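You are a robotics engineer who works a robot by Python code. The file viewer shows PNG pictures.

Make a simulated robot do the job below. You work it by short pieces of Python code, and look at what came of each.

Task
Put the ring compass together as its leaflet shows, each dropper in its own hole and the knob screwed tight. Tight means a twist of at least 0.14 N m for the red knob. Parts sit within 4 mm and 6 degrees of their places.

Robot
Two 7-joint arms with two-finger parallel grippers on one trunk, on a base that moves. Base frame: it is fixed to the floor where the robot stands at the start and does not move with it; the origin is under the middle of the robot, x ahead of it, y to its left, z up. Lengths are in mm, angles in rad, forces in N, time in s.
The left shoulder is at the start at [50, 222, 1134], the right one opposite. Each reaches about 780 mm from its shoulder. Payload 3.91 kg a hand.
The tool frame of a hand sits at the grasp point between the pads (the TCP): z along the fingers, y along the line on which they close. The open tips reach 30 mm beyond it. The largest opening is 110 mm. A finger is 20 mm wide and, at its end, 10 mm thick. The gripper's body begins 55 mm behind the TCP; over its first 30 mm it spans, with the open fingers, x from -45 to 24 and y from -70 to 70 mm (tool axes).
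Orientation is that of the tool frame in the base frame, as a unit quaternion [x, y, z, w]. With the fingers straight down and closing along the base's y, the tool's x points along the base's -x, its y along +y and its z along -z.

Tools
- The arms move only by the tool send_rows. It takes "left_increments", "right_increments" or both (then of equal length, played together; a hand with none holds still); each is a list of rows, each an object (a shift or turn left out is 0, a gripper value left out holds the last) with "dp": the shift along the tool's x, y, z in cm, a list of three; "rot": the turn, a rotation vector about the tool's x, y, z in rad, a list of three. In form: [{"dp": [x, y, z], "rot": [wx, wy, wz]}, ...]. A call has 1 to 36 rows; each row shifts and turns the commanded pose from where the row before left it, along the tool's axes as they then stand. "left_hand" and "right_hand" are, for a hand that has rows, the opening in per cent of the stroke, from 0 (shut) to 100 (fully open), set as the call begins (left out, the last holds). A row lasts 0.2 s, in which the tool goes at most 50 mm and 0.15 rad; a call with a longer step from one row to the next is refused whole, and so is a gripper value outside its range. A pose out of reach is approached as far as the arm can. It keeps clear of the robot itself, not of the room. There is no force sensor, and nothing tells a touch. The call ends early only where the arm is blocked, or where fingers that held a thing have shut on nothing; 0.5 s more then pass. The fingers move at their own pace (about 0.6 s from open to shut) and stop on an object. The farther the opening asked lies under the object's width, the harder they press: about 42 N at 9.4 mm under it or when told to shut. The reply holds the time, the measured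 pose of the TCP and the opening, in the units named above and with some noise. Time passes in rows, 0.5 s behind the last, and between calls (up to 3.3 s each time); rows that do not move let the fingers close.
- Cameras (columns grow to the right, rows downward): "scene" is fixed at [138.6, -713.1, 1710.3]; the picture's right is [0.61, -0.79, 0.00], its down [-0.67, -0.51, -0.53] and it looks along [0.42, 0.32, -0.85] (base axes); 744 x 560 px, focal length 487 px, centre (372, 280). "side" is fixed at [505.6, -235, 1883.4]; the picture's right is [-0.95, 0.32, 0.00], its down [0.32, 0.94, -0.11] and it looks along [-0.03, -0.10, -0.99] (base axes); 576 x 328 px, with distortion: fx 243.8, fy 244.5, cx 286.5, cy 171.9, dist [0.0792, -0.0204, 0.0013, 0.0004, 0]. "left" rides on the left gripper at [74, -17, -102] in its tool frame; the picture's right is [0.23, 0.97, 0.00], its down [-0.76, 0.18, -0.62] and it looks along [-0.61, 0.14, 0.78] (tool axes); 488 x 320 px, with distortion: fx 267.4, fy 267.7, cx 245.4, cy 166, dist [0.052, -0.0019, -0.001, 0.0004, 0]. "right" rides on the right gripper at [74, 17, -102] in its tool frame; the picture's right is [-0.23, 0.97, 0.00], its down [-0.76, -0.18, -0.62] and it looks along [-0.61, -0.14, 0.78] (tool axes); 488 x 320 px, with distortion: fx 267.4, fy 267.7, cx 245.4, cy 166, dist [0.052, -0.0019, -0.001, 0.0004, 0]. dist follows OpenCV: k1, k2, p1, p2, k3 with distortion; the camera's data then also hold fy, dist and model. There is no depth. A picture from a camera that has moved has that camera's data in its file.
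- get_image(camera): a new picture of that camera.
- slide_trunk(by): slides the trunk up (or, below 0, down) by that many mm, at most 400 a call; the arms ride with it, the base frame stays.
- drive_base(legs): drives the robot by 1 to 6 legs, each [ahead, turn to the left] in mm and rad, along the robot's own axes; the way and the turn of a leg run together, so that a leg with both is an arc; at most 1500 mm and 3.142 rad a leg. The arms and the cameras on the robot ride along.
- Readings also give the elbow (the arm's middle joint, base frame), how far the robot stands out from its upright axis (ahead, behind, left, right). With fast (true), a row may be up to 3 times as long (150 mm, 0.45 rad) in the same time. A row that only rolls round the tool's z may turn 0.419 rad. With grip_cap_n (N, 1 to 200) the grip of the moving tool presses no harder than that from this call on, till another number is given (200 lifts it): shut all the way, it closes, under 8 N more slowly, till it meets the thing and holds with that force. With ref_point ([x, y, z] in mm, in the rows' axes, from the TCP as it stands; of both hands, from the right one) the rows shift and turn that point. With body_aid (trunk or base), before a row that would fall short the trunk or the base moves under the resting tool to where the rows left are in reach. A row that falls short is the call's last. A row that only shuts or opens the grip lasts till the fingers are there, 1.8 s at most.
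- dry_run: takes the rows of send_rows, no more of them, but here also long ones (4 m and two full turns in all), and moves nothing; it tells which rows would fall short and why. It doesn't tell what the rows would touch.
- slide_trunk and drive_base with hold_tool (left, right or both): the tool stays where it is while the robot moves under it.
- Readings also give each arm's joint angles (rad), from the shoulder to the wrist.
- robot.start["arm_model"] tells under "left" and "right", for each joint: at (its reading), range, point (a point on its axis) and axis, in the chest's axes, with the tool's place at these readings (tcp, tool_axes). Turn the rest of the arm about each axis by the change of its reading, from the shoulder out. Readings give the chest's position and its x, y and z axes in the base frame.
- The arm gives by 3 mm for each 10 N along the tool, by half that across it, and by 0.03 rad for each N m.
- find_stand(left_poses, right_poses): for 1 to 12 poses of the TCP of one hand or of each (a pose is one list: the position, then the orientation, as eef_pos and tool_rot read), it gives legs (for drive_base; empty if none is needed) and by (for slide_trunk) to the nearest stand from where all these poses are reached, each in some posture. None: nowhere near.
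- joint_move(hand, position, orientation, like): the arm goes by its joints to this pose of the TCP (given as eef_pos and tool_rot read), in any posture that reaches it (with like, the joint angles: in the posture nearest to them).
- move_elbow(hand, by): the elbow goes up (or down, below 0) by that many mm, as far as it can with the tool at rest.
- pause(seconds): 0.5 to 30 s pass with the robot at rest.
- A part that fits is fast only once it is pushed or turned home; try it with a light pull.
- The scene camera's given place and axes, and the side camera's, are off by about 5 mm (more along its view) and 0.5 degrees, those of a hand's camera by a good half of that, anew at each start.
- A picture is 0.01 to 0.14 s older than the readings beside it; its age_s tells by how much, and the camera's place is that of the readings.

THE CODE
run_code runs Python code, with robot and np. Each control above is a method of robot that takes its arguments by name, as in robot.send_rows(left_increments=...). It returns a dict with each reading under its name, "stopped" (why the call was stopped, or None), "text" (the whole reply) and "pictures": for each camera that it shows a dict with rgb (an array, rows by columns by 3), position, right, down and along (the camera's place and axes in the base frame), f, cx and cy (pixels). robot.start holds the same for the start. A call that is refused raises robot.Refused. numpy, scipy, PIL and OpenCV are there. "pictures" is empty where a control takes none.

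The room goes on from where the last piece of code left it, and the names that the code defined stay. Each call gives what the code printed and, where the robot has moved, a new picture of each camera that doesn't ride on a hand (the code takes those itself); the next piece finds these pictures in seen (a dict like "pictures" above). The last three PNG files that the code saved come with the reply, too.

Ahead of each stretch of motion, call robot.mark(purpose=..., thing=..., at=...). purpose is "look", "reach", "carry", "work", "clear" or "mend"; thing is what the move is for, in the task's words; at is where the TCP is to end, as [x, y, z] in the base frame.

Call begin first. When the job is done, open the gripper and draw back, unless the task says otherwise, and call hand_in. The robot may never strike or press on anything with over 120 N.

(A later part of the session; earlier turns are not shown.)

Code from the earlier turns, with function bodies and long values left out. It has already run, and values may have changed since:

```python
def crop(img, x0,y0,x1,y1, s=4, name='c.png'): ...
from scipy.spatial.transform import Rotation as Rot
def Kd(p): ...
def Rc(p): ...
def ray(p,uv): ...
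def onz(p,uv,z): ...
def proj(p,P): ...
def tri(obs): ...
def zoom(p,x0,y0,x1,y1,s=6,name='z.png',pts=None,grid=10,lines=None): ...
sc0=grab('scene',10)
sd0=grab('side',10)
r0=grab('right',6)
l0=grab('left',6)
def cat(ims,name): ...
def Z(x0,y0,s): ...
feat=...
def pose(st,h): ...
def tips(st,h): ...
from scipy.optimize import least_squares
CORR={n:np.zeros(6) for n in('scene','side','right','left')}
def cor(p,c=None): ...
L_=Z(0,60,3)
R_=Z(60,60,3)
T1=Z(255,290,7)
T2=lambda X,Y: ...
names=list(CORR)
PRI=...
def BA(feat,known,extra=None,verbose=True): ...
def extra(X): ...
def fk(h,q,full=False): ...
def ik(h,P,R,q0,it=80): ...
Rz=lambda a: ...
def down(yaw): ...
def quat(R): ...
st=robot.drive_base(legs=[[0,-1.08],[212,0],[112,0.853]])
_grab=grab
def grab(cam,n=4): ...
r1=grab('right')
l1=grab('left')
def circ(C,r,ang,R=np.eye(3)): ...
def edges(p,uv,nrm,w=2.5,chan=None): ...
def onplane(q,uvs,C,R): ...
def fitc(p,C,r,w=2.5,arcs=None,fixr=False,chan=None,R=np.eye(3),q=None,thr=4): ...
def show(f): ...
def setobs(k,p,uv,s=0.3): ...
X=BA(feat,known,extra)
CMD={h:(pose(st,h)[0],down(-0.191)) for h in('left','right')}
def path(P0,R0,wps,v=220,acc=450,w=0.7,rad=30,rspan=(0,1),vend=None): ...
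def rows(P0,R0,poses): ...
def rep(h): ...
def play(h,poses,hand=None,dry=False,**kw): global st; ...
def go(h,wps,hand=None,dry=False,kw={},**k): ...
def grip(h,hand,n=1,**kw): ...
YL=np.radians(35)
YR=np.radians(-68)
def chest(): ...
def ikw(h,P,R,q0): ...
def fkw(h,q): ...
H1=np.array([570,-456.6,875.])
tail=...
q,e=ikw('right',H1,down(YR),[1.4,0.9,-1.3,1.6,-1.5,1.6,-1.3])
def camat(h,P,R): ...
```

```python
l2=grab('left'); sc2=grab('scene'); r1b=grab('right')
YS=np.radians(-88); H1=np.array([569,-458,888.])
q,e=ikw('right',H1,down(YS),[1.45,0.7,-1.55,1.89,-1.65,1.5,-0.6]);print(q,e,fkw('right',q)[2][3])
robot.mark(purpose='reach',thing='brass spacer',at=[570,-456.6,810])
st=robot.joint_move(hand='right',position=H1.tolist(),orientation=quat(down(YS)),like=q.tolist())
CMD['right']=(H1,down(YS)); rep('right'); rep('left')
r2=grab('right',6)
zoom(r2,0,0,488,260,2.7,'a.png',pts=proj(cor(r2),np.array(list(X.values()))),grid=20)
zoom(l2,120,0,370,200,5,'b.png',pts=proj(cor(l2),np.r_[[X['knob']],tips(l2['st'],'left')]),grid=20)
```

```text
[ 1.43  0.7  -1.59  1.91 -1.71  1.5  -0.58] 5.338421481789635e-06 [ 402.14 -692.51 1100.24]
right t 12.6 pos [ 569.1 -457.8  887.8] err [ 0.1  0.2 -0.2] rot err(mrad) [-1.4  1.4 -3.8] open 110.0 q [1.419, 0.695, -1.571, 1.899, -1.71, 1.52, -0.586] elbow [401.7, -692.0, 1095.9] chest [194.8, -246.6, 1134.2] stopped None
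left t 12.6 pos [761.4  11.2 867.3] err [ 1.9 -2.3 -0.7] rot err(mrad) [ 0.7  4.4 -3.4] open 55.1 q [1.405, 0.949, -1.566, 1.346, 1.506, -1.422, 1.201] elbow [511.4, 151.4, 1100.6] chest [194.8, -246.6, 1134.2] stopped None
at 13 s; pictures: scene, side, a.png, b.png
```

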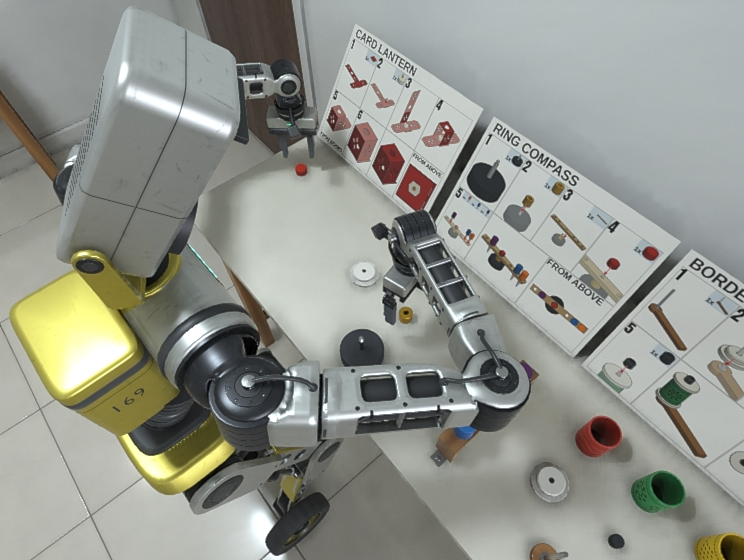

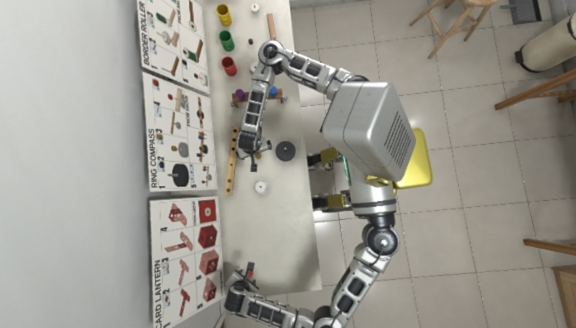

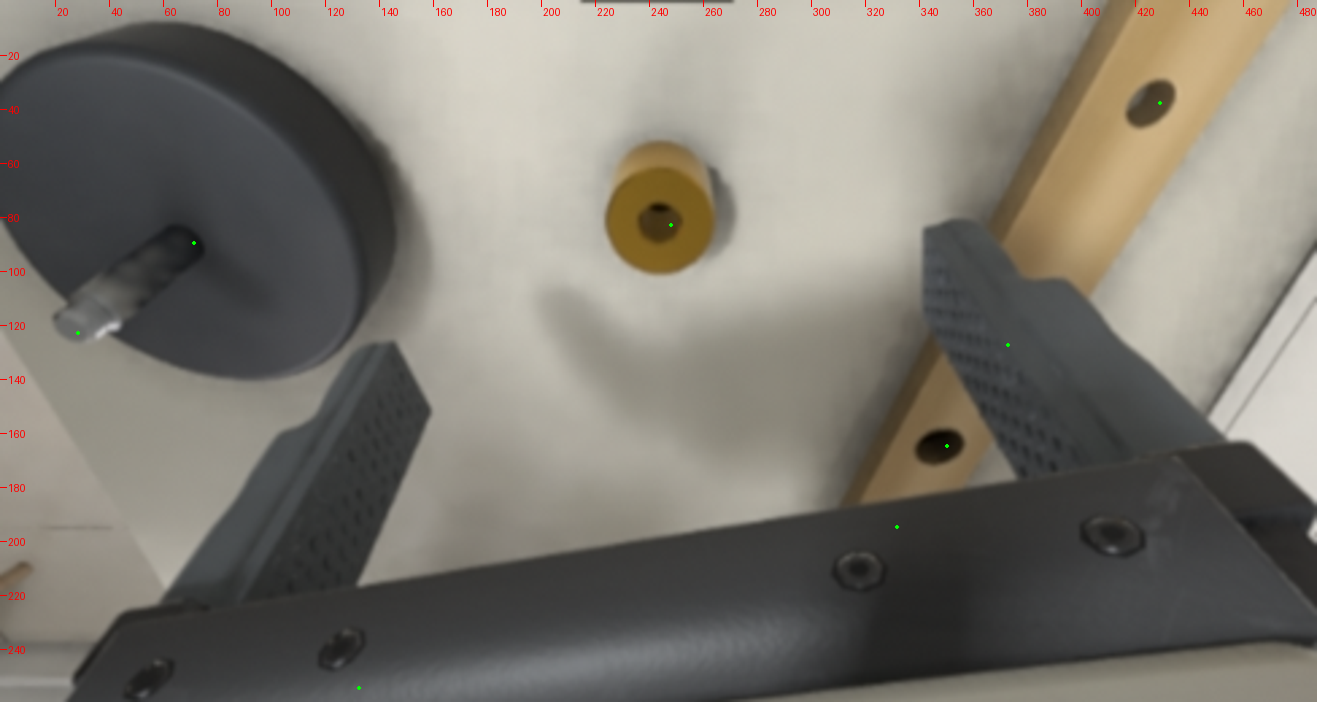

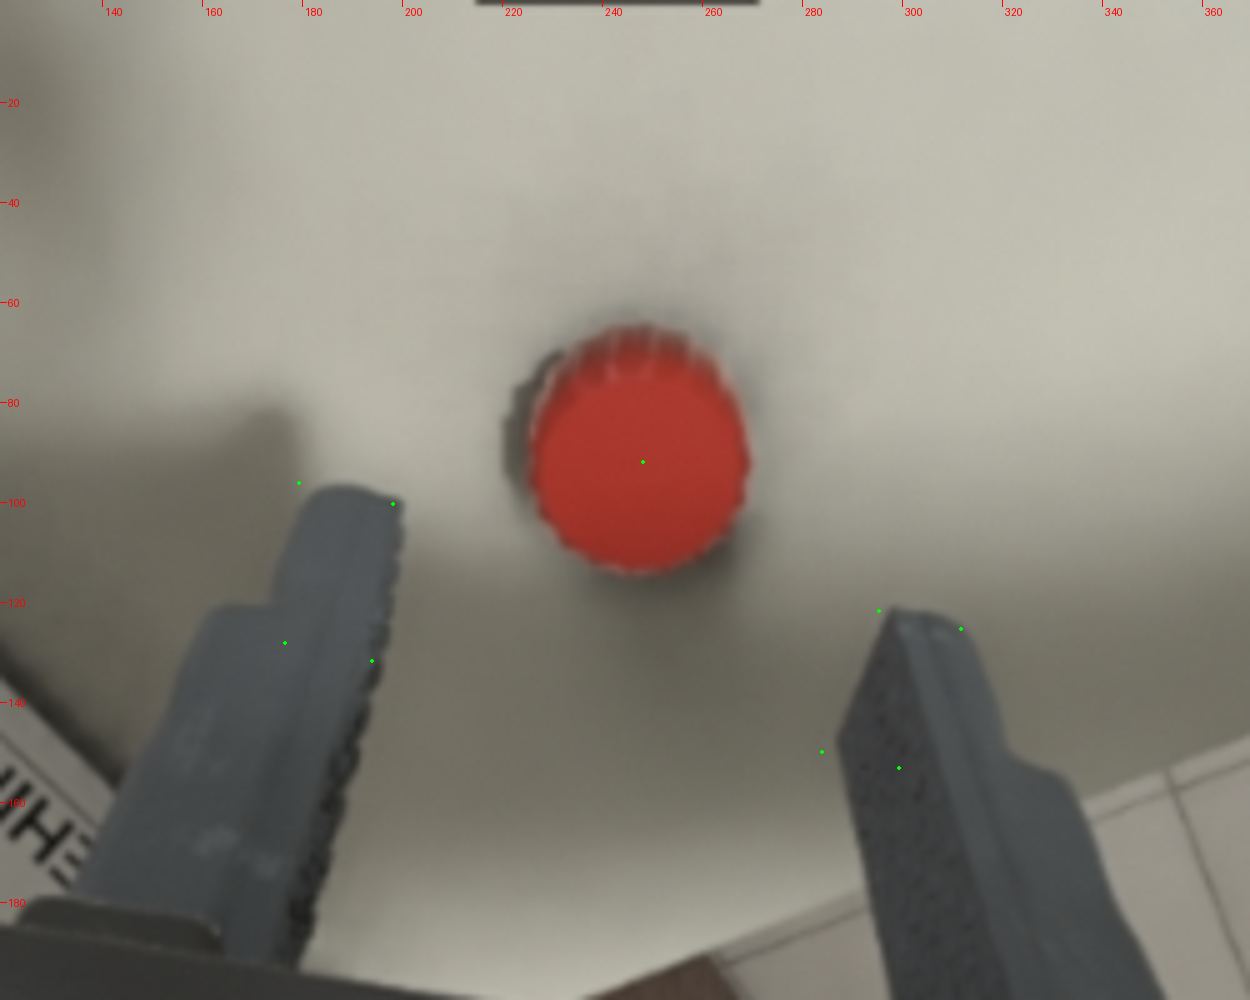

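```python
Zr=Z(0,0,2.7); Es=[]
def fit_at(p,uv,z,r,w=2.5,**k): return fitc(p,onz(cor(p),uv,z),r,w,**k)
f=fit_at(r2,Zr(660,221),798.2,14,3);print('spacer outer',show(f));Es+=list(f['e']);setobs('spacer_hole',r2,f['uv'],.2)
f=fit_at(r2,Zr(660,222),798.2,5.4,2);print('spacer hole',show(f));Es+=list(f['e'])
f=fit_at(r2,Zr(1151,103),787.5,5.4,2,chan=[.6,.6,.6]);print('hc',show(f));Es+=list(f['e']);setobs('hc',r2,f['uv'],.25)
f=fit_at(r2,Zr(940,446),787.5,8.2,2,chan=[.6,.6,.6]);print('h4',show(f));Es+=list(f['e']);setobs('h4',r2,f['uv'],.25)
f=fit_at(r2,Zr(183,243),807.5,42,4);print('foot',show(f));Es+=list(f['e']);setobs('pin_bot',r2,f['uv'],.3)
f=fitc(r0,X['pin_bot'],42,2);print('foot r0',show(f));setobs('pin_bot',r0,f['uv'],.3);e0=f['e']
f=fitc(sc0,X['pin_bot'],42,2);print('foot sc',show(f));setobs('pin_bot',sc0,f['uv'],.3);e1=f['e']
f=fitc(sd0,X['pin_bot'],42,1.5);print('foot sd',show(f));setobs('pin_bot',sd0,f['uv'],.4)
zoom(r2,0,0,150,150,7,'a.png',pts=Es);zoom(r2,210,20,450,180,5,'b.png',pts=Es)
cat([zoom(r0,215,85,285,155,8,None,pts=e0),zoom(sc0,330,320,395,385,8,None,pts=e1)],'c.png')
```

```text
spacer outer C=[ 566.93 -455.69  798.2 ] r=14.89 rms=0.09 n=72
spacer hole C=[ 566.78 -455.59  798.2 ] r=5.59 rms=0.13 n=72
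hc C=[ 695.52 -454.67  787.5 ] r=5.47 rms=0.06 n=72
h4 C=[ 648.8 -560.1  787.5] r=8.19 rms=0.10 n=72
foot C=[ 443.85 -434.61  807.5 ] r=42.90 rms=0.14 n=55
foot r0 C=[ 445.8  -435.49  807.48] r=43.54 rms=0.24 n=67
foot sc C=[ 445.18 -435.66  807.48] r=44.26 rms=0.22 n=68
foot sd C=[ 447.36 -432.65  807.48] r=45.53 rms=0.40 n=72
at 13 s; pictures: a.png, b.png, c.png
```

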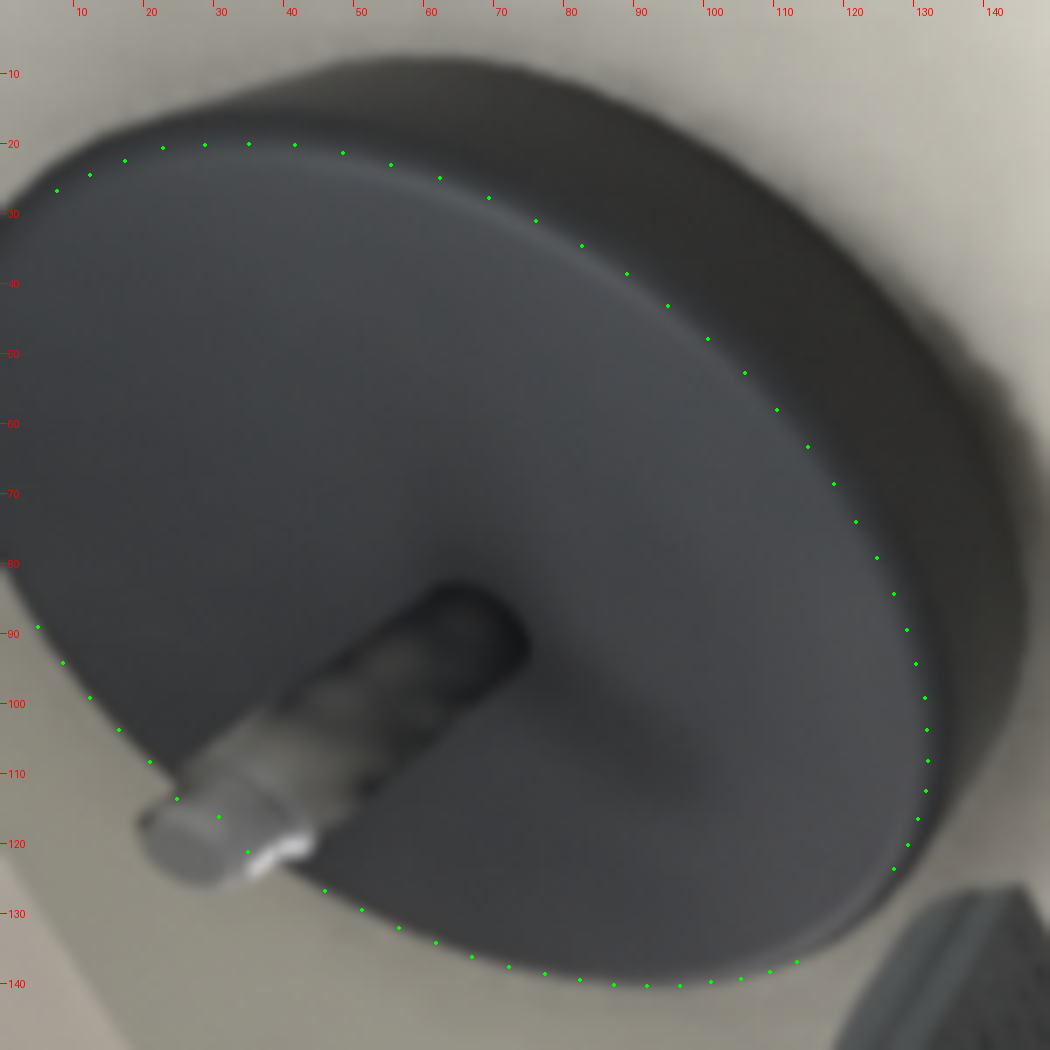

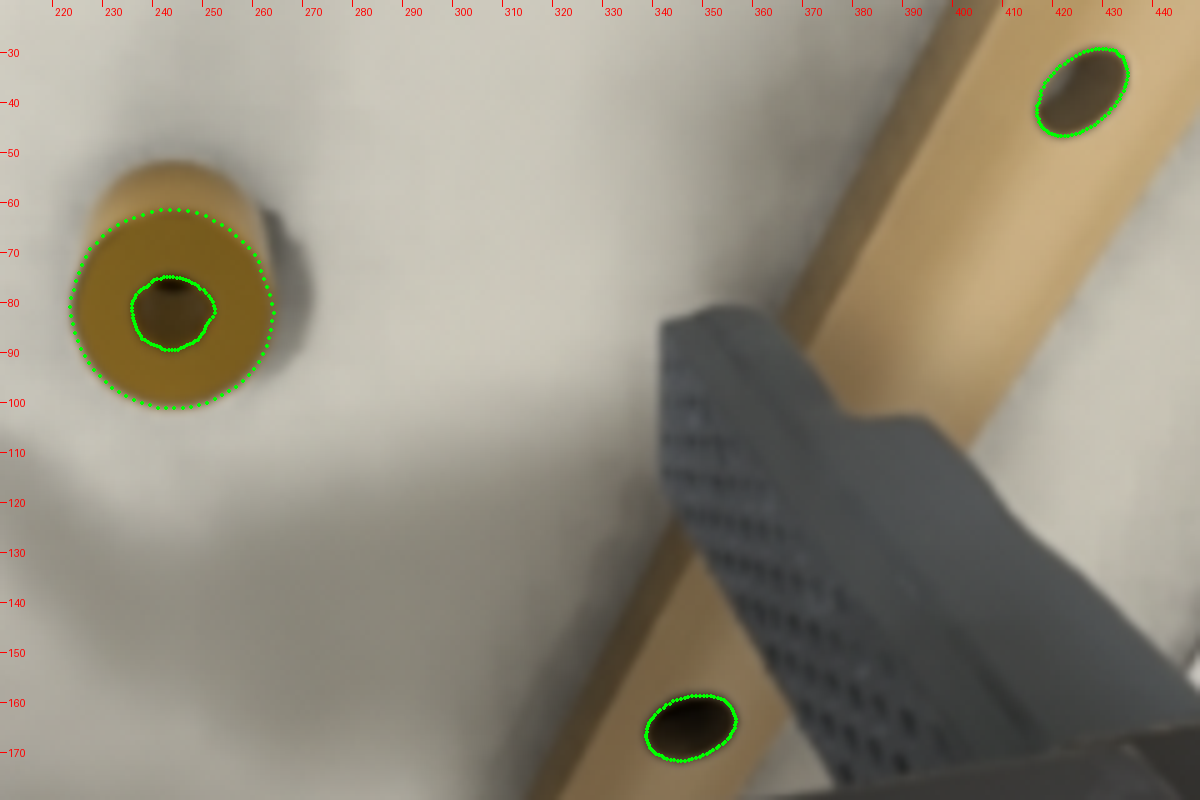

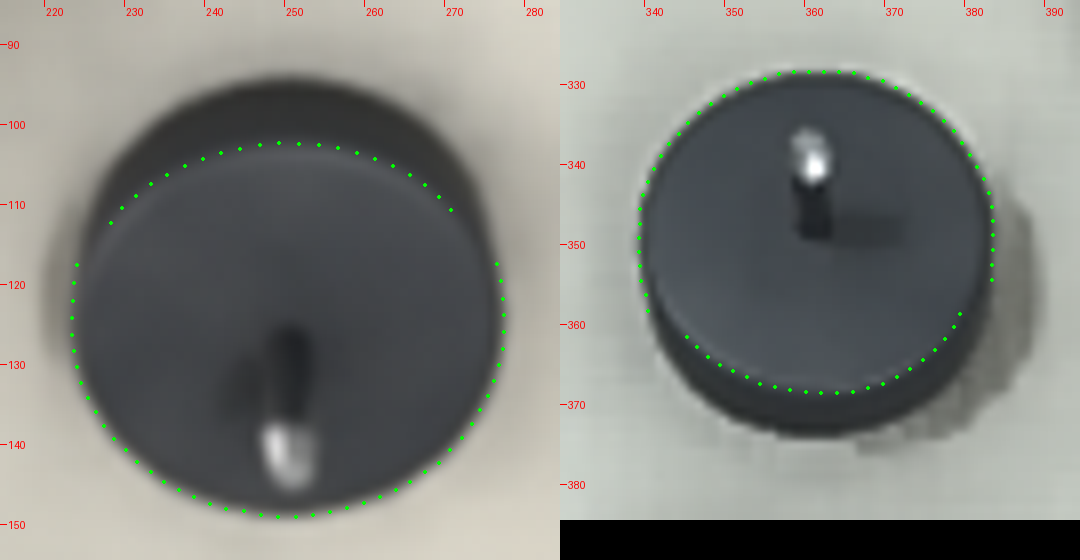

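```python
feat['pin_bot']=[o for o in feat['pin_bot'] if o[0] is not sd0]
setobs('pin_top',r2,Z(0,0,7)(187,851),.6)
setobs('knob',l2,(247.5,93.3),.5)
# fingertip corners seen by the hand cameras, in the tool frame (independent of pose noise)
selfobs=[(r0,R_(846,73),[10,55,30]),(r0,R_(846,174),[-10,55,30]),(r0,R_(258,199),[10,-55,30]),(r0,R_(300,278),[-10,-55,30]),
(l0,L_(447,85),[10,-55,30]),(l0,L_(446,180),[-10,-55,30]),(l0,L_(1026,212),[10,55,30]),(l0,L_(987,291),[-10,55,30])]
Zl=Z(120,0,5)
selfobs+=[(l2,Zl(404,499),[10,-27.55,30]),(l2,Zl(891,606),[10,27.55,30]),(l2,Zl(836,741),[-10,27.55,30])]
r0['st']=l0['st']={k:v for k,v in robot.start.items() if k!='pictures'}
T3=Z(330,150,9)
ext=[(sc0,T1(392,580),r0,[10,-63,30]),(sc0,T1(457,512),r0,[-10,-63,30]),(sc0,T2(805,369),l0,[10,55,30]),(sc0,T2(861,329),l0,[-10,55,30]),(sc0,T2(1100,566),l0,[10,-63,30]),(sc0,T2(1156,523),l0,[-10,-63,30]),
(sc0,T3(160,295),l1,[10,55,30]),(sc0,T3(228,250),l1,[-10,55,30]),(sc0,T3(557,632),l1,[10,-63,30]),(sc0,T3(632,580),l1,[-10,-63,30])]
def pj(q,P):
    c=(np.atleast_2d(P)-q['position'])@Rc(q).T; x=c[:,0]/c[:,2]; y=c[:,1]/c[:,2]; k1,k2,p1,p2,k3=q.get('dist',[0]*5); r2_=x*x+y*y; g=1+k1*r2_+k2*r2_**2
    return np.c_[q['f']*(x*g+2*p1*x*y+p2*(r2_+2*x*x))+q['cx'],q.get('fy',q['f'])*(y*g+p1*(r2_+2*y*y)+2*p2*x*y)+q['cy']]
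def shifted(q,d):
    P,R=pose(q['st'],q['name']); dR=Rot.from_rotvec(d[3:]).as_matrix(); q=dict(q)
    q['position']=P+d[:3]+dR@(q['position']-P)
    for k in('right','down','along'): q[k]=dR@q[k]
    q['TP']=(P+d[:3],dR@R); return q
def BA2(extra=None,verbose=True):
    ks=[k for k in feat if len(feat[k])>=1]
    views=[]
    for k in ks:
        for o in feat[k]:
            if not any(o[0] is v for v in views): views.append(o[0])
    hv=[v for v in views if v['name'] in('left','right')]
    ob=[[(i,o[1],o[2] if len(o)>2 else .4) for i,k in enumerate(ks) for o in feat[k] if o[0] is v] for v in views]
    ob=[(np.array([a[0] for a in o]),np.array([a[1] for a in o]),np.array([a[2] for a in o])[:,None]) for o in ob]
    n0=24+3+6*len(hv)
    x0=np.concatenate([CORR[n] for n in names]+[np.zeros(3+6*len(hv))]+[X[k] if k in X else tri([(cor(o[0]),o[1]) for o in feat[k]])[0] for k in ks])
    def res(x,out=False):
        C={n:x[6*i:6*i+6] for i,n in enumerate(names)}; fg=x[24:27]; dv=x[27:n0].reshape(-1,6); P=x[n0:].reshape(-1,3)
        r=[C[n]/np.array(PRI[n]) for n in names]+[fg/[1,.5,.3]]; Q={};Q0={}
        for v in views:
            Q0[id(v)]=Q[id(v)]=cor(v,C[v['name']])
        for v,d in zip(hv,dv):
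            Q[id(v)]=shifted(Q0[id(v)],d); s=2.0 if v['st']['time_s']==0 else .4
            r.append(d/[s,s,.4,.002,.002,.002])
        for v,(ii,uv,s) in zip(views,ob):
            d=pj(Q[id(v)],P[ii])-uv; r.append((d/s).ravel())
            if out: print(v['name'],v.get('st',{}).get('time_s'),np.linalg.norm(d,axis=1).round(1))
        ft=lambda t:np.array(t)+np.sign(t)*fg
        e=[]
        for v,uv,t in selfobs:
            Pp,R=pose(v['st'],v['name']); q=Q0.get(id(v)) or cor(v,C[v['name']]); d=pj(q,Pp+R@ft(t))[0]-uv; r.append(d/.7); e.append(d)
        for v,uv,hvw,t in ext:
            Pp,R=Q[id(hvw)]['TP']; d=pj(Q[id(v)],Pp+R@ft(t))[0]-uv; r.append(d/.8); e.append(d)
        if out: print(np.array(e).round(1).tolist(),'finger',fg); print(np.c_[dv[:,:3],dv[:,3:]*1000])
        if extra: r.append(np.array(extra(dict(zip(ks,P)))))
        return np.concatenate(r)
    s=least_squares(res,x0,x_scale='jac',loss='soft_l1',f_scale=2,max_nfev=40)
    for i,n in enumerate(names): CORR[n]=s.x[6*i:6*i+6]
    sd=np.sqrt(np.diag(np.linalg.pinv(s.jac.T@s.jac)))
    P=s.x[n0:].reshape(-1,3)
    if verbose:
        res(s.x,True)
        for i,n in enumerate(names): print(n,CORR[n][:3],np.degrees(CORR[n][3:]),'sd',sd[6*i:6*i+3])
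        for k,p,e in zip(ks,P,sd[n0:].reshape(-1,3)): print(k,p,e)
    X.update(dict(zip(ks,P)))
import time;t0=time.time();BA2(extra);print(time.time()-t0)
def cyl(q,C,r,z0,z1):
    a=np.linspace(0,2*np.pi,60); return [proj(q,circ([C[0],C[1],z],r,a)) for z in(z0,z1)]
q=cor(r2)
zoom(r2,0,0,280,150,4.6,'a.png',lines=cyl(q,X['pin_bot'],44,776,X['pin_bot'][2]-1)+cyl(q,X['pin_bot'],5,X['pin_bot'][2],845)+cyl(q,X['pin_bot'],4,855,855)+cyl(q,X['spacer_hole'],15,776,X['spacer_hole'][2]))
```

```text
scene None [0.6 0.3 0.4 0.1 0.3 0.1 0.  0.1 0.  0.  0.1 0.2 0.  0.2 0.2 0.2 0.4]
side None [0.1 0.7 0.1 0.1 0.1 0.1 0.1 0.1 0.2 0.4 0.3 0.3 0.1 0.5 0.2]
right 0.0 [0.2 0.1 0.1 0.2 0.2 0.2 0. ]
right 12.6 [0.3 0.1 0.2 0.1 0. ]
right 6.8 [0.3 0.3 0.4 0.1 0.1 0.1]
left 0.0 [0.2 0.1 0.3]
left 6.8 [0.1 0.  0.  0.3 0.  0.1 0.1 0.6]
left 9.8 [0.2]
[[-0.1, 0.1], [-0.1, -0.5], [-0.9, -0.1], [-0.6, 0.4], [0.9, -0.8], [0.9, -0.2], [1.5, -0.7], [0.3, -0.9], [-2.3, 1.0], [-2.2, 0.8], [-2.1, 1.0], [0.4, 0.1], [0.1, -0.5], [0.0, 0.3], [0.1, 0.1], [-0.2, -0.0], [-0.2, -0.2], [0.1, 0.2], [0.5, -0.0], [-0.3, -0.4], [-0.6, -0.3]] finger [-0.22  0.66  0.06]
[[-0.61  1.26  0.06 -0.72 -0.86 -0.51]
 [ 0.55 -0.78  0.01 -0.89 -0.52  0.29]
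 [-0.2   0.37 -0.17  1.78  1.54  0.64]
 [-0.53  1.38  0.01 -0.03  0.12  1.94]
 [-0.12 -0.02  0.09  0.25  0.43 -0.98]
 [-0.11  0.11  0.    0.2   0.22  0.  ]]
scene [-2.94 -2.92  5.39] [ 0.03 -0.61  0.46] sd [1.91 2.14 1.54]
side [-0.72  1.98  1.55] [-0.19  0.07  0.21] sd [4.15 4.15 2.22]
right [-0.16  1.64 -3.75] [ 0.02  0.09 -0.23] sd [0.43 0.47 0.8 ]
left [-2.56  1.56 -5.68] [ 0.13  0.32 -0.19] sd [0.47 0.49 0.94]
pin_top [ 444.62 -434.34  855.53] [0.59 0.53 0.95]
pin_bot [ 444.52 -434.42  809.26] [0.59 0.52 0.97]
spacer_hole [ 567.6  -455.49  800.52] [0.5  0.51 1.12]
white [ 601.45 -318.22  795.6 ] [0.6  0.54 1.27]
white2 [ 451.4 -849.3  795.6] [0.87 1.08 1.3 ]
h1 [ 741.88 -350.2   790.22] [0.8  0.59 1.22]
h2 [ 724.86 -388.82  790.24] [0.78 0.58 1.22]
hc [ 695.63 -454.35  790.24] [0.66 0.51 1.21]
h3 [ 666.13 -520.63  790.23] [0.69 0.59 1.22]
h4 [ 649.06 -559.32  790.23] [0.63 0.62 1.2 ]
h5 [ 632.02 -597.73  790.22] [0.69 0.67 1.22]
purple [ 554.24 -714.02  887.16] [0.9  0.65 1.29]
orange [ 485.98 -698.67  887.21] [0.74 0.61 1.29]
blue [ 417.53 -683.47  887.2 ] [0.6  0.6  1.26]
knob [759.54  13.67 789.44] [1.04 1.18 2.85]
screw [ 365.   -671.75  780.79] [0.87 0.94 1.88]
corner [487.99 174.54 779.15] [1.47 2.35 3.73]
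2.8999547958374023
at 13 s; pictures: a.png
```

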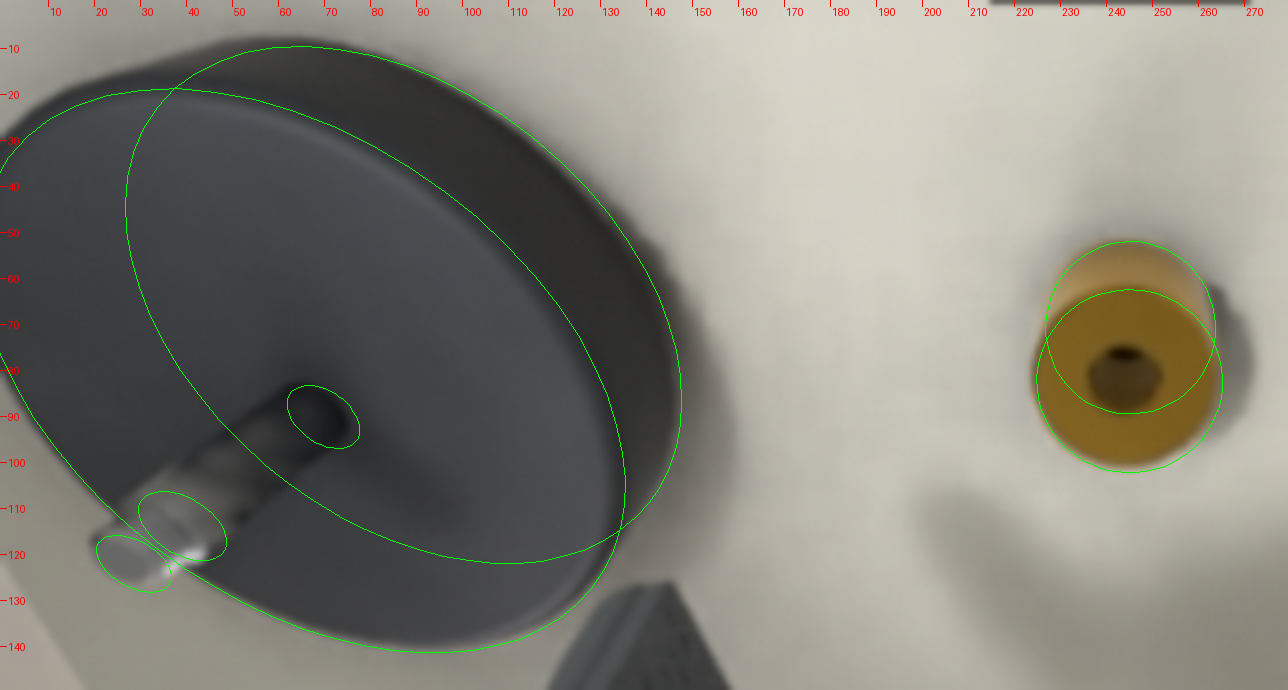

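```python
G1=np.array([567.4,-455.4,813.5])
robot.mark(purpose='reach',thing='brass spacer',at=G1.tolist())
go('right',[(G1,down(YS))],hand=46,v=130,acc=350)
r3=grab('right',6)
f=fitc(r3,X['spacer_hole'],14.8,4);print(show(f)); f2=fitc(r3,f['C'],5.5,2);print(show(f2))
P,R=pose(st,'right');print('in tool',R.T@(f['C']-P))
zoom(r3,0,0,488,260,2.7,'a.png',pts=np.r_[f['e'],f2['e'],proj(cor(r3),tips(st,'right'))],grid=20)
```

```text
right t 14.0 pos [ 568.1 -456.3  813.9] err [ 0.7 -0.9  0.4] rot err(mrad) [-1.4  1.4 -3.8] open 50.9 q [1.283, 0.661, -1.646, 1.822, -1.855, 1.391, -0.599] elbow [402.4, -682.7, 1062.2] chest [194.8, -246.7, 1134.1] stopped None
C=[ 568.13 -457.18  800.52] r=15.07 rms=0.08 n=67
C=[ 568.2  -457.43  800.52] r=5.74 rms=0.11 n=72
in tool [-0.86  0.02 13.39]
at 14 s; pictures: scene, side, a.png
```

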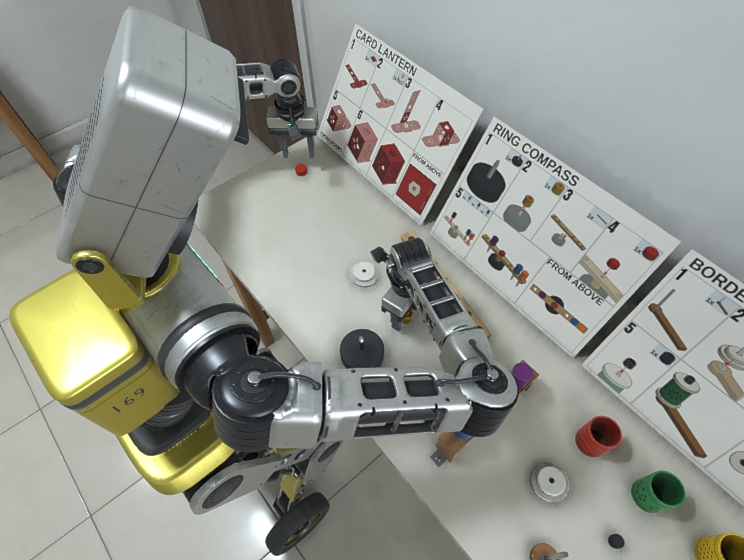

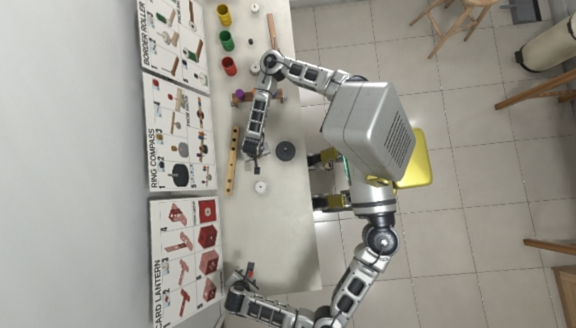

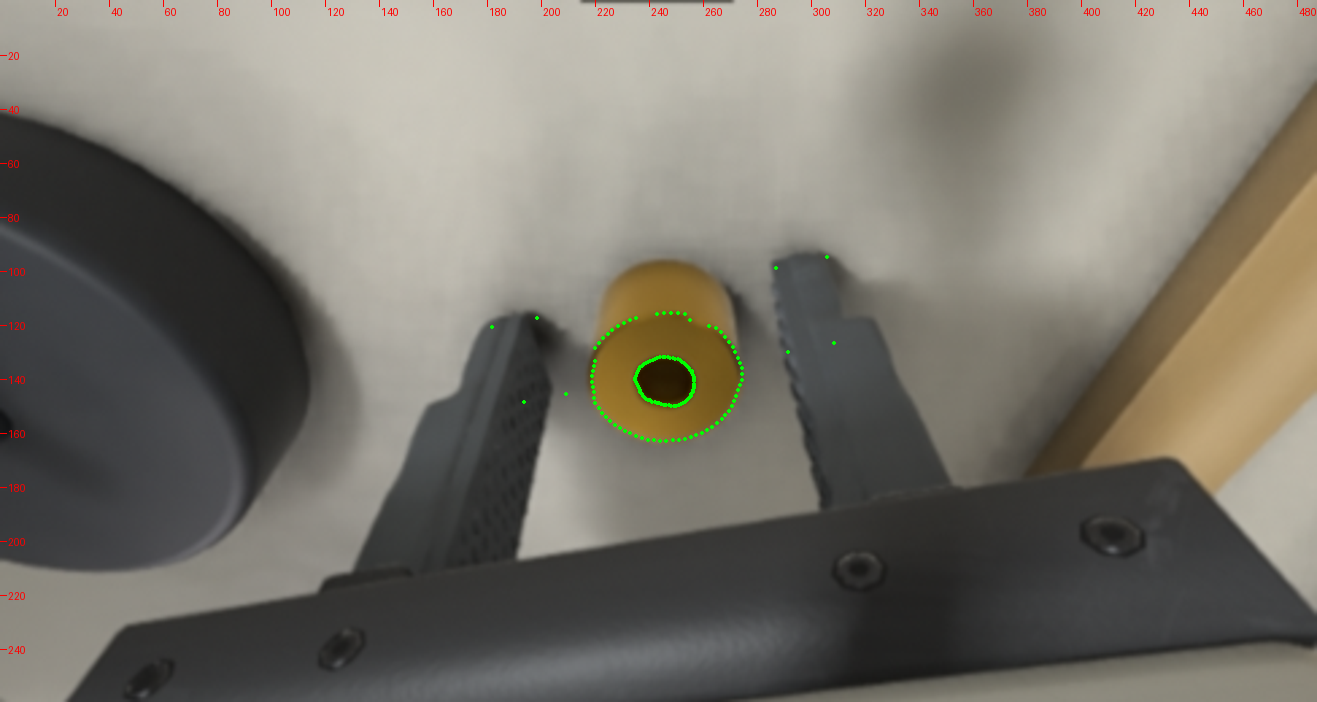

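```python
r3b=grab('right',6)
print(r3['position'],r3b['position'],r3['along'].tolist(),r3b['along'].tolist(),r3['age_s'],r3b['age_s'])
fb=fitc(r3b,X['spacer_hole'],14.8,4);print(show(fb),fb['uv'],f['uv'])
setobs('spacer_hole',r3b,fb['uv'],.2)
ff=fitc(r3b,X['pin_bot'],43,3,arcs=[(-80,70)],fixr=True);print(show(ff))
grip('right',0,n=3,grip_cap_n=25)
r4=grab('right',6)
f=fitc(r4,fb['C'],14.8,3,arcs=[(40,140),(220,320)]);print(show(f),f['uv']); f2=fitc(r4,f['C'],5.5,2);print(show(f2))
P,R=pose(st,'right');print('in tool',R.T@(f['C']-P))
zoom(r4,150,70,350,220,6,'a.png',pts=np.r_[f['e'],f2['e'],proj(cor(r4),tips(st,'right'))],grid=20)
zoom(r3b,0,30,350,230,3.6,'b.png',pts=np.r_[ff['e']],grid=20)
```

```text
[ 583.7 -380.6  917. ] [ 583.7 -380.6  917. ] [-0.126, -0.6135, -0.7796] [-0.126, -0.6135, -0.7796] 0.02 0.02
C=[ 568.12 -457.17  800.52] r=15.09 rms=0.06 n=66 [245.78 140.57] [245.8  140.59]
C=[ 444.3  -436.32  809.26] r=43.00 rms=0.22 n=24
right t 15.6 pos [ 568.  -455.6  814.5] err [ 0.6 -0.2  1. ] rot err(mrad) [-1.4  1.4 -3.8] open 29.4 q [1.285, 0.663, -1.644, 1.824, -1.855, 1.393, -0.599] elbow [400.7, -683.2, 1060.3] chest [194.7, -246.7, 1134.1] stopped None
C=[ 565.81 -455.31  800.52] r=14.81 rms=0.08 n=37 [242.3  140.45]
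C=[ 565.74 -455.7   800.52] r=5.82 rms=0.10 n=72
in tool [ 0.38 -2.16 13.99]
at 16 s; pictures: scene, side, a.png, b.png
```

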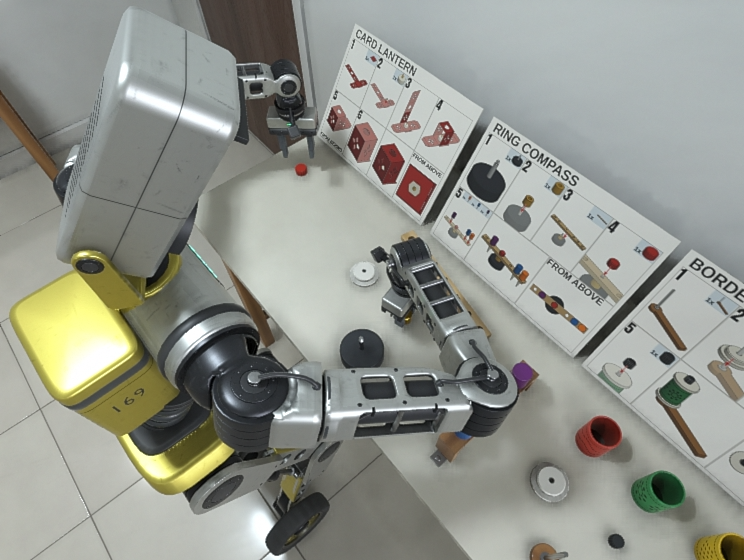

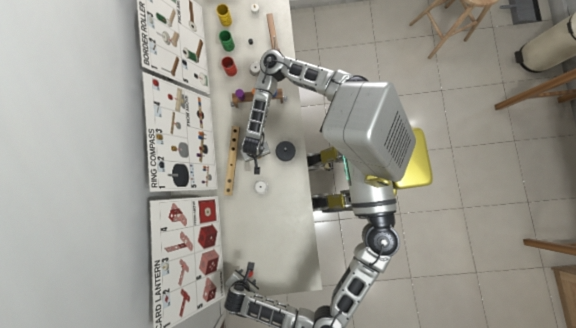

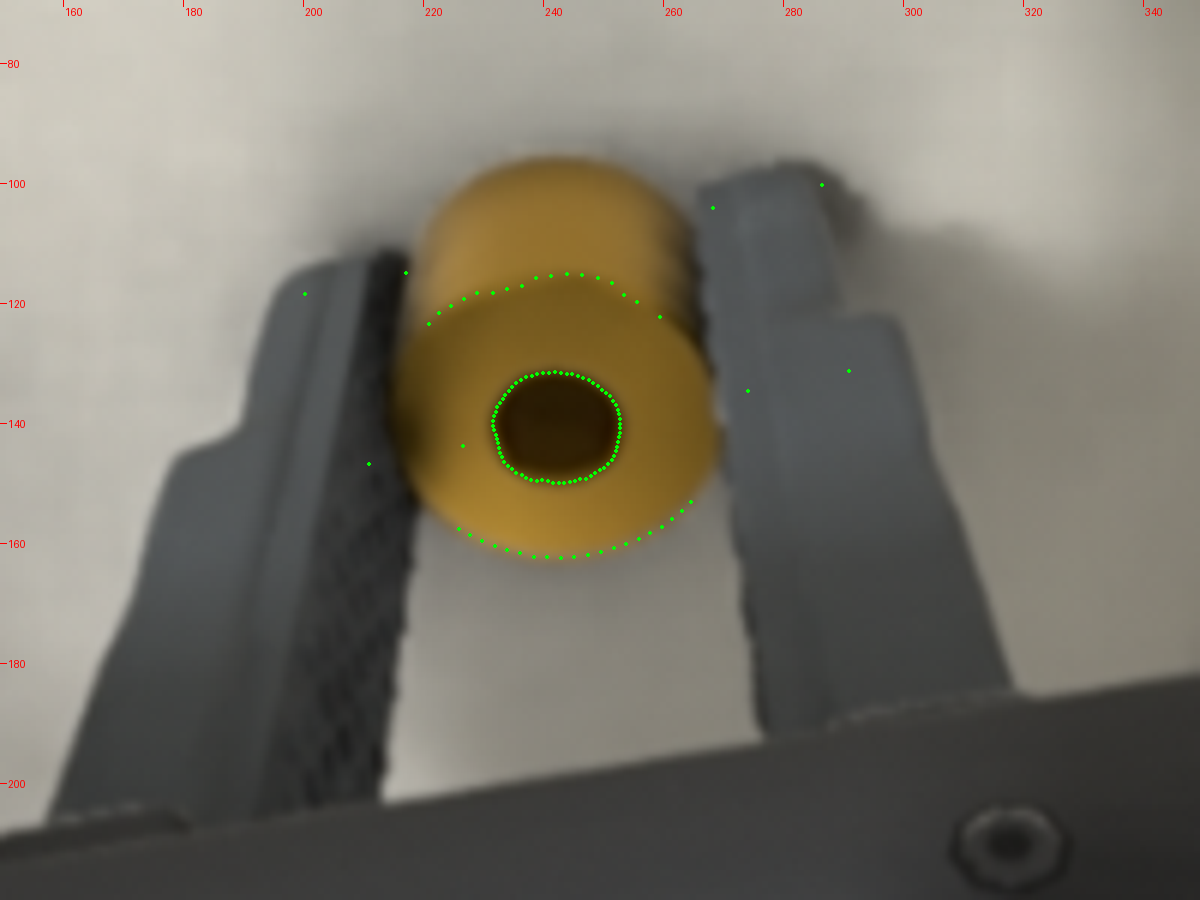

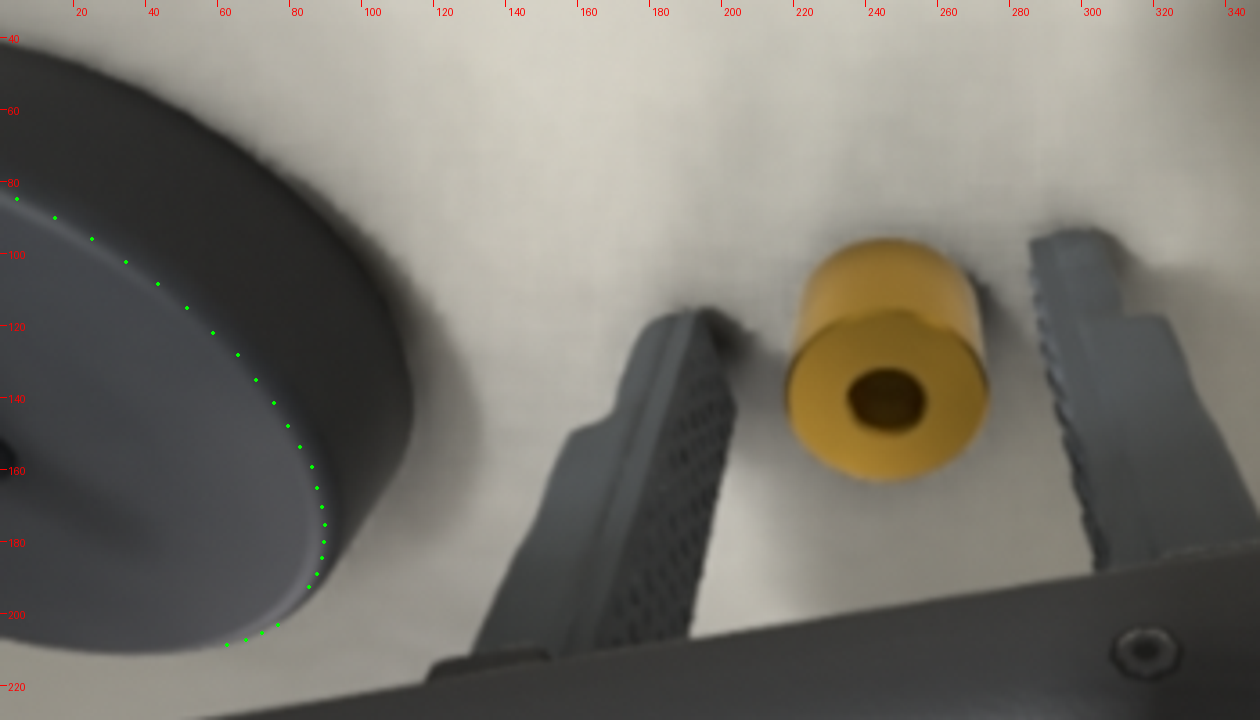

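```python
for p in(r0,r1,r1b,r2,r3,r4,l0,l1,l2):
    P,R=pose(p['st'],p['name']); print(p['name'],p['position'],R.T@(p['position']-P),(R.T@p['along']).round(4).tolist(),(R.T@p['right']).round(4).tolist(), p['along'].tolist())
print(fitc(r4,X['pin_bot'],43,3,arcs=[(-80,70)],fixr=True)['C'],fitc(r4,X['pin_bot'],43,3,arcs=[(-80,70)],fixr=True,q=cor(r3b))['C'],ff['C'])
```

```text
right [ 226.2 -393.8 1187.8] [  72.59   19.31 -103.01] [-0.6051, -0.1424, 0.7832] [-0.2274, 0.9738, 0.0014] [0.6067, -0.1408, -0.7823]
right [ 339.7 -675.7 1187.4] [  74.04   18.18 -102.4 ] [-0.6089, -0.1421, 0.7803] [-0.2285, 0.9736, -0.0009] [0.5705, -0.2559, -0.7803]
right [ 339.9 -675.7 1187.3] [  73.92   18.1  -102.4 ] [-0.6087, -0.1417, 0.7805] [-0.228, 0.9738, -0.0009] [0.5704, -0.2555, -0.7805]
right [ 583.5 -381.2  990.8] [  75.97   16.63 -103.13] [-0.6073, -0.1436, 0.7815] [-0.2271, 0.9738, 0.0023] [-0.1257, -0.6126, -0.7804]
right [ 583.7 -380.6  917. ] [  75.03   17.8  -103.23] [-0.6082, -0.1439, 0.7807] [-0.227, 0.9739, 0.0028] [-0.126, -0.6135, -0.7796]
right [ 583.2 -379.5  916.9] [  75.45   17.41 -102.53] [-0.6069, -0.1443, 0.7817] [-0.2295, 0.9733, 0.0015] [-0.1264, -0.6122, -0.7806]
left [ 355.   -22.3 1171.6] [  74.4  -16.8 -102.3] [-0.6072, 0.142, 0.7818] [0.2267, 0.974, -0.0008] [0.6072, 0.142, -0.7818]
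left [ 538.2 -335.2 1171.4] [  74.58  -15.7  -102.7 ] [-0.6068, 0.1417, 0.7821] [0.226, 0.9741, -0.0012] [0.6226, 0.0243, -0.7821]
left [708.4 -44.  969. ] [  75.53  -14.8  -102.04] [-0.607, 0.1398, 0.7823] [0.2255, 0.9742, 0.0007] [0.4149, 0.4639, -0.7827]
[ 444.55 -434.26  809.26] [ 444.74 -436.01  809.26] [ 444.3  -436.32  809.26]
at 16 s; pictures: none, as the robot has not moved
```

```python
def mount(h):
    s=1 if h=='right' else -1
    a=np.array([-0.6072,-s*0.1420,0.7818]);a/=np.linalg.norm(a); r=np.array([-s*0.1420,0.6072,0]);r/=np.linalg.norm(r)
    return np.array([74.2,s*17.35,-102.3]),np.array([r,np.cross(a,r),a]).T
def setpose(p,P,R):
    t,M=mount(p['name']); p['position']=P+R@t; p['right'],p['down'],p['along']=(R@M).T
    p['st']=dict(p['st']); p['st'][p['name']+'_eef_pos']=np.array(P); p['st'][p['name']+'_tool_rot']=quat(R); return p
def fuse(p):
    if 'raw' not in p: p['raw']=(pose(p['st'],p['name']),np.array(p['position']),Rc(p).T.copy())
    (P,R),c,A=p['raw']; t,M=mount(p['name']); R2=Rot.from_matrix(A@M.T).as_matrix(); P2=c-R2@t
    return setpose(p,0.8*P+0.2*P2,Rot.from_matrix([R,R2]).mean().as_matrix())
for p in(r0,r1,r1b,r2,r3,r3b,r4,l0,l1,l2): fuse(p)
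def same(ps):
    h=ps[0]['name']; P=np.mean([pose(p['st'],h)[0] for p in ps],0); R=Rot.from_matrix([pose(p['st'],h)[1] for p in ps]).mean().as_matrix()
    for p in ps:setpose(p,P,R)
same([r1,r1b]);same([r3b,r4])
def grab(cam,n=5):
    p=_grab(cam,n); p['name']=cam; p['st']={k:v for k,v in st.items() if k!='pictures'}
    return fuse(p) if cam in('left','right') else p
def toolcam(h,c=None):
    p=dict(r1 if h=='right' else l1); return cor(setpose(p,np.zeros(3),np.eye(3)),c)
ims=[[],[]]
for p in(r2,r3b,r4):
    q=toolcam('right',np.zeros(6)); w=p['st']['right_opening']/2
    for j,s in enumerate((-1,1)):
        c=proj(q,[0,s*(w+5),25])[0].astype(int)
        L=[proj(q,[[10,s*w,0],[10,s*w,30],[-10,s*w,30],[-10,s*w,0]]),proj(q,[[10,s*w,30],[10,s*(w+10),30]])]
        ims[j].append(zoom(p,c[0]-30,c[1]-35,c[0]+30,c[1]+35,7,None,lines=L))
cat(ims[0],'a.png');cat(ims[1],'b.png')
```

```text
at 16 s; pictures: a.png, b.png
```

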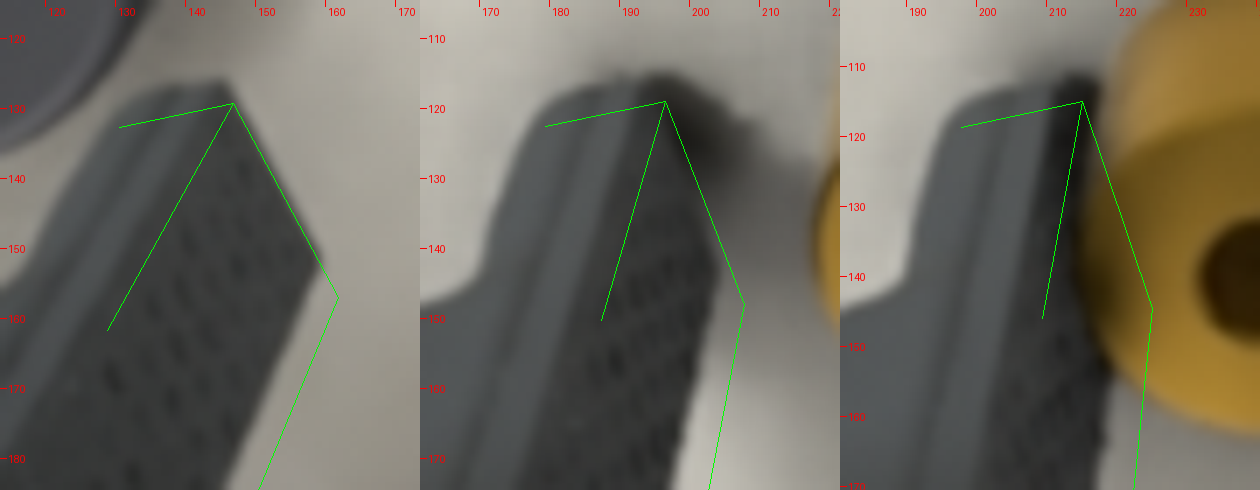

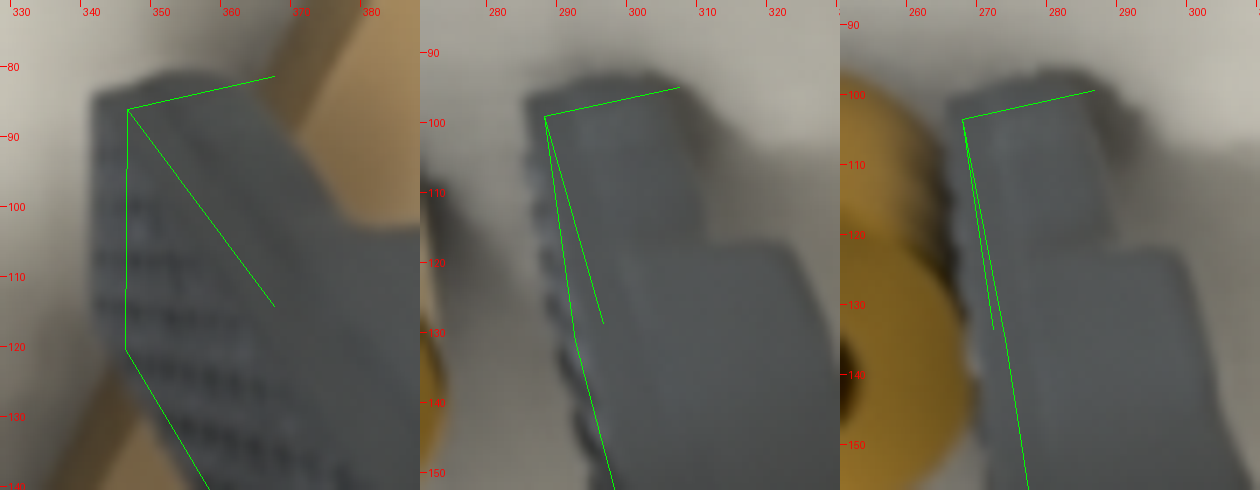

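```python
selfobs+=[(r3b,(285.5,96.2),[10,25.4,30]),(r3b,(204.3,143),[-10,-25.4,30]),(r4,(265.7,100.7),[10,14.7,30])]
setobs('pin_bot',r3b,fitc(r3b,X['pin_bot'],42.7,3,arcs=[(-80,70)],fixr=True)['uv'],1.0)
BA2(extra)
for p in(r2,r3b): print(show(fitc(p,X['spacer_hole'],14.8,3)))
f2=fitc(r4,X['spacer_hole'],5.7,5);P,R=pose(r4['st'],'right');SP=R.T@(f2['C']-P);print(show(f2),SP)
f=fitc(r4,f2['C'],14.8,2,arcs=[(200,340)],fixr=True);print(R.T@(f['C']-P))
for p in (r2,r3b):
  for z in(776,778,780): print(z,show(fitc(p,[*X['spacer_hole'][:2],z],14.9,3,arcs=[(10,150)],fixr=True)))
for z in(776,778,780): print(z,show(fitc(r2,[*X['pin_bot'][:2],z],44,3,arcs=[(-40,85)])))
```

```text
scene None [0.7 0.4 0.2 0.  0.5 0.  0.  0.1 0.  0.1 0.  0.2 0.1 0.1 0.3 0.1 0.4]
side None [0.  0.6 0.2 0.1 0.1 0.1 0.1 0.1 0.2 0.4 0.2 0.3 0.1 0.5 0.2]
right 0.0 [0.2 0.1 0.1 0.1 0.  0.4 0.1]
right 12.6 [0.4 0.1 0.1 0.1 0.1]
right 14.0 [0.7 0. ]
right 6.8 [0.1 0.2 0.1 0.1 0.  0.2]
left 0.0 [0.2 0.1 0.3]
left 6.8 [0.1 0.1 0.1 0.1 0.  0.  0.1 0.7]
left 9.8 [0.]
[[0.3, 0.2], [0.2, -0.8], [-0.1, -0.0], [0.2, 0.1], [0.0, -0.2], [0.1, 0.0], [0.2, 0.1], [-0.8, -0.5], [0.1, 0.1], [0.1, 0.2], [-0.0, 0.1], [-0.4, 0.3], [0.3, 0.7], [-0.1, -0.0], [0.5, 0.1], [0.2, -0.4], [-0.2, -0.0], [-0.1, -0.1], [-0.2, -0.0], [-0.2, -0.2], [-0.3, 0.1], [0.1, 0.0], [-0.7, -0.1], [-1.0, -0.1]] finger [-0.26  0.77  0.06]
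[[ 0.24  0.14 -0.09 -0.69  0.04  0.54]
 [ 0.08 -0.12  0.21 -0.14  0.15 -0.27]
 [-0.19  0.42 -0.16  0.04 -0.17 -0.65]
 [-0.05 -0.05 -0.05  0.18 -0.1  -0.  ]
 [-0.19 -0.29 -0.09  0.08  0.54  2.25]
 [ 0.18 -0.25  0.21 -0.29 -1.04 -0.58]
 [-0.03 -0.   -0.01 -0.01  0.07  0.  ]]
scene [-4.19 -2.45  6.45] [ 0.1  -0.45  0.28] sd [1.88 2.05 1.43]
side [-1.03  1.24  1.25] [-0.18 -0.01  0.2 ] sd [4.15 4.09 2.16]
right [ 1.81  2.08 -4.4 ] [-0.23  0.03 -0.24] sd [0.37 0.42 0.68]
left [-0.91  0.67 -6.53] [-0.11  0.17 -0.3 ] sd [0.4  0.47 0.78]
pin_top [ 446.61 -435.79  856.18] [0.5  0.46 0.81]
pin_bot [ 446.54 -435.93  810.08] [0.5  0.44 0.79]
spacer_hole [ 569.59 -456.84  802.18] [0.33 0.43 0.88]
white [ 602.33 -319.71  797.75] [0.52 0.47 1.09]
white2 [ 453.25 -849.85  797.78] [0.79 0.99 1.12]
h1 [ 742.6  -351.49  792.53] [0.69 0.53 1.01]
h2 [ 725.67 -389.96  792.53] [0.66 0.52 1.01]
hc [ 696.57 -455.64  792.53] [0.5  0.44 0.99]
h3 [ 667.29 -521.53  792.53] [0.57 0.54 1.  ]
h4 [ 650.37 -560.09  792.5 ] [0.48 0.57 0.99]
h5 [ 633.37 -598.52  792.52] [0.56 0.62 1.  ]
purple [ 555.5  -714.34  889.4 ] [0.83 0.59 1.18]
orange [ 487.24 -698.99  889.44] [0.68 0.55 1.18]
blue [ 418.85 -683.84  889.44] [0.54 0.54 1.15]
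knob [761.04  13.61 788.3 ] [1.02 1.17 2.78]
screw [ 366.89 -672.68  782.68] [0.8  0.89 1.76]
corner [489.48 174.09 776.9 ] [1.44 2.28 3.67]
C=[ 569.49 -456.58  802.18] r=14.78 rms=0.10 n=72
C=[ 569.78 -457.39  802.18] r=14.95 rms=0.06 n=67
C=[ 567.9  -457.34  802.18] r=5.79 rms=0.10 n=72 [-1.57 -0.16 12.15]
[-1.11 -0.04 12.15]
776 C=[ 569.48 -457.62  776.  ] r=14.90 rms=0.08 n=26
778 C=[ 569.57 -457.08  778.  ] r=14.90 rms=0.07 n=26
780 C=[ 569.71 -456.55  780.  ] r=14.90 rms=0.07 n=26
776 C=[ 569.51 -458.81  776.  ] r=14.90 rms=0.07 n=28
778 C=[ 569.72 -457.98  778.  ] r=14.90 rms=0.06 n=28
780 C=[ 569.92 -457.13  780.  ] r=14.90 rms=0.05 n=28
776 C=[ 444.04 -436.84  776.  ] r=45.51 rms=0.09 n=24
778 C=[ 445.31 -436.33  778.  ] r=45.12 rms=0.09 n=24
780 C=[ 446.6  -435.85  780.  ] r=44.73 rms=0.08 n=24
at 16 s; pictures: none, as the robot has not moved
```

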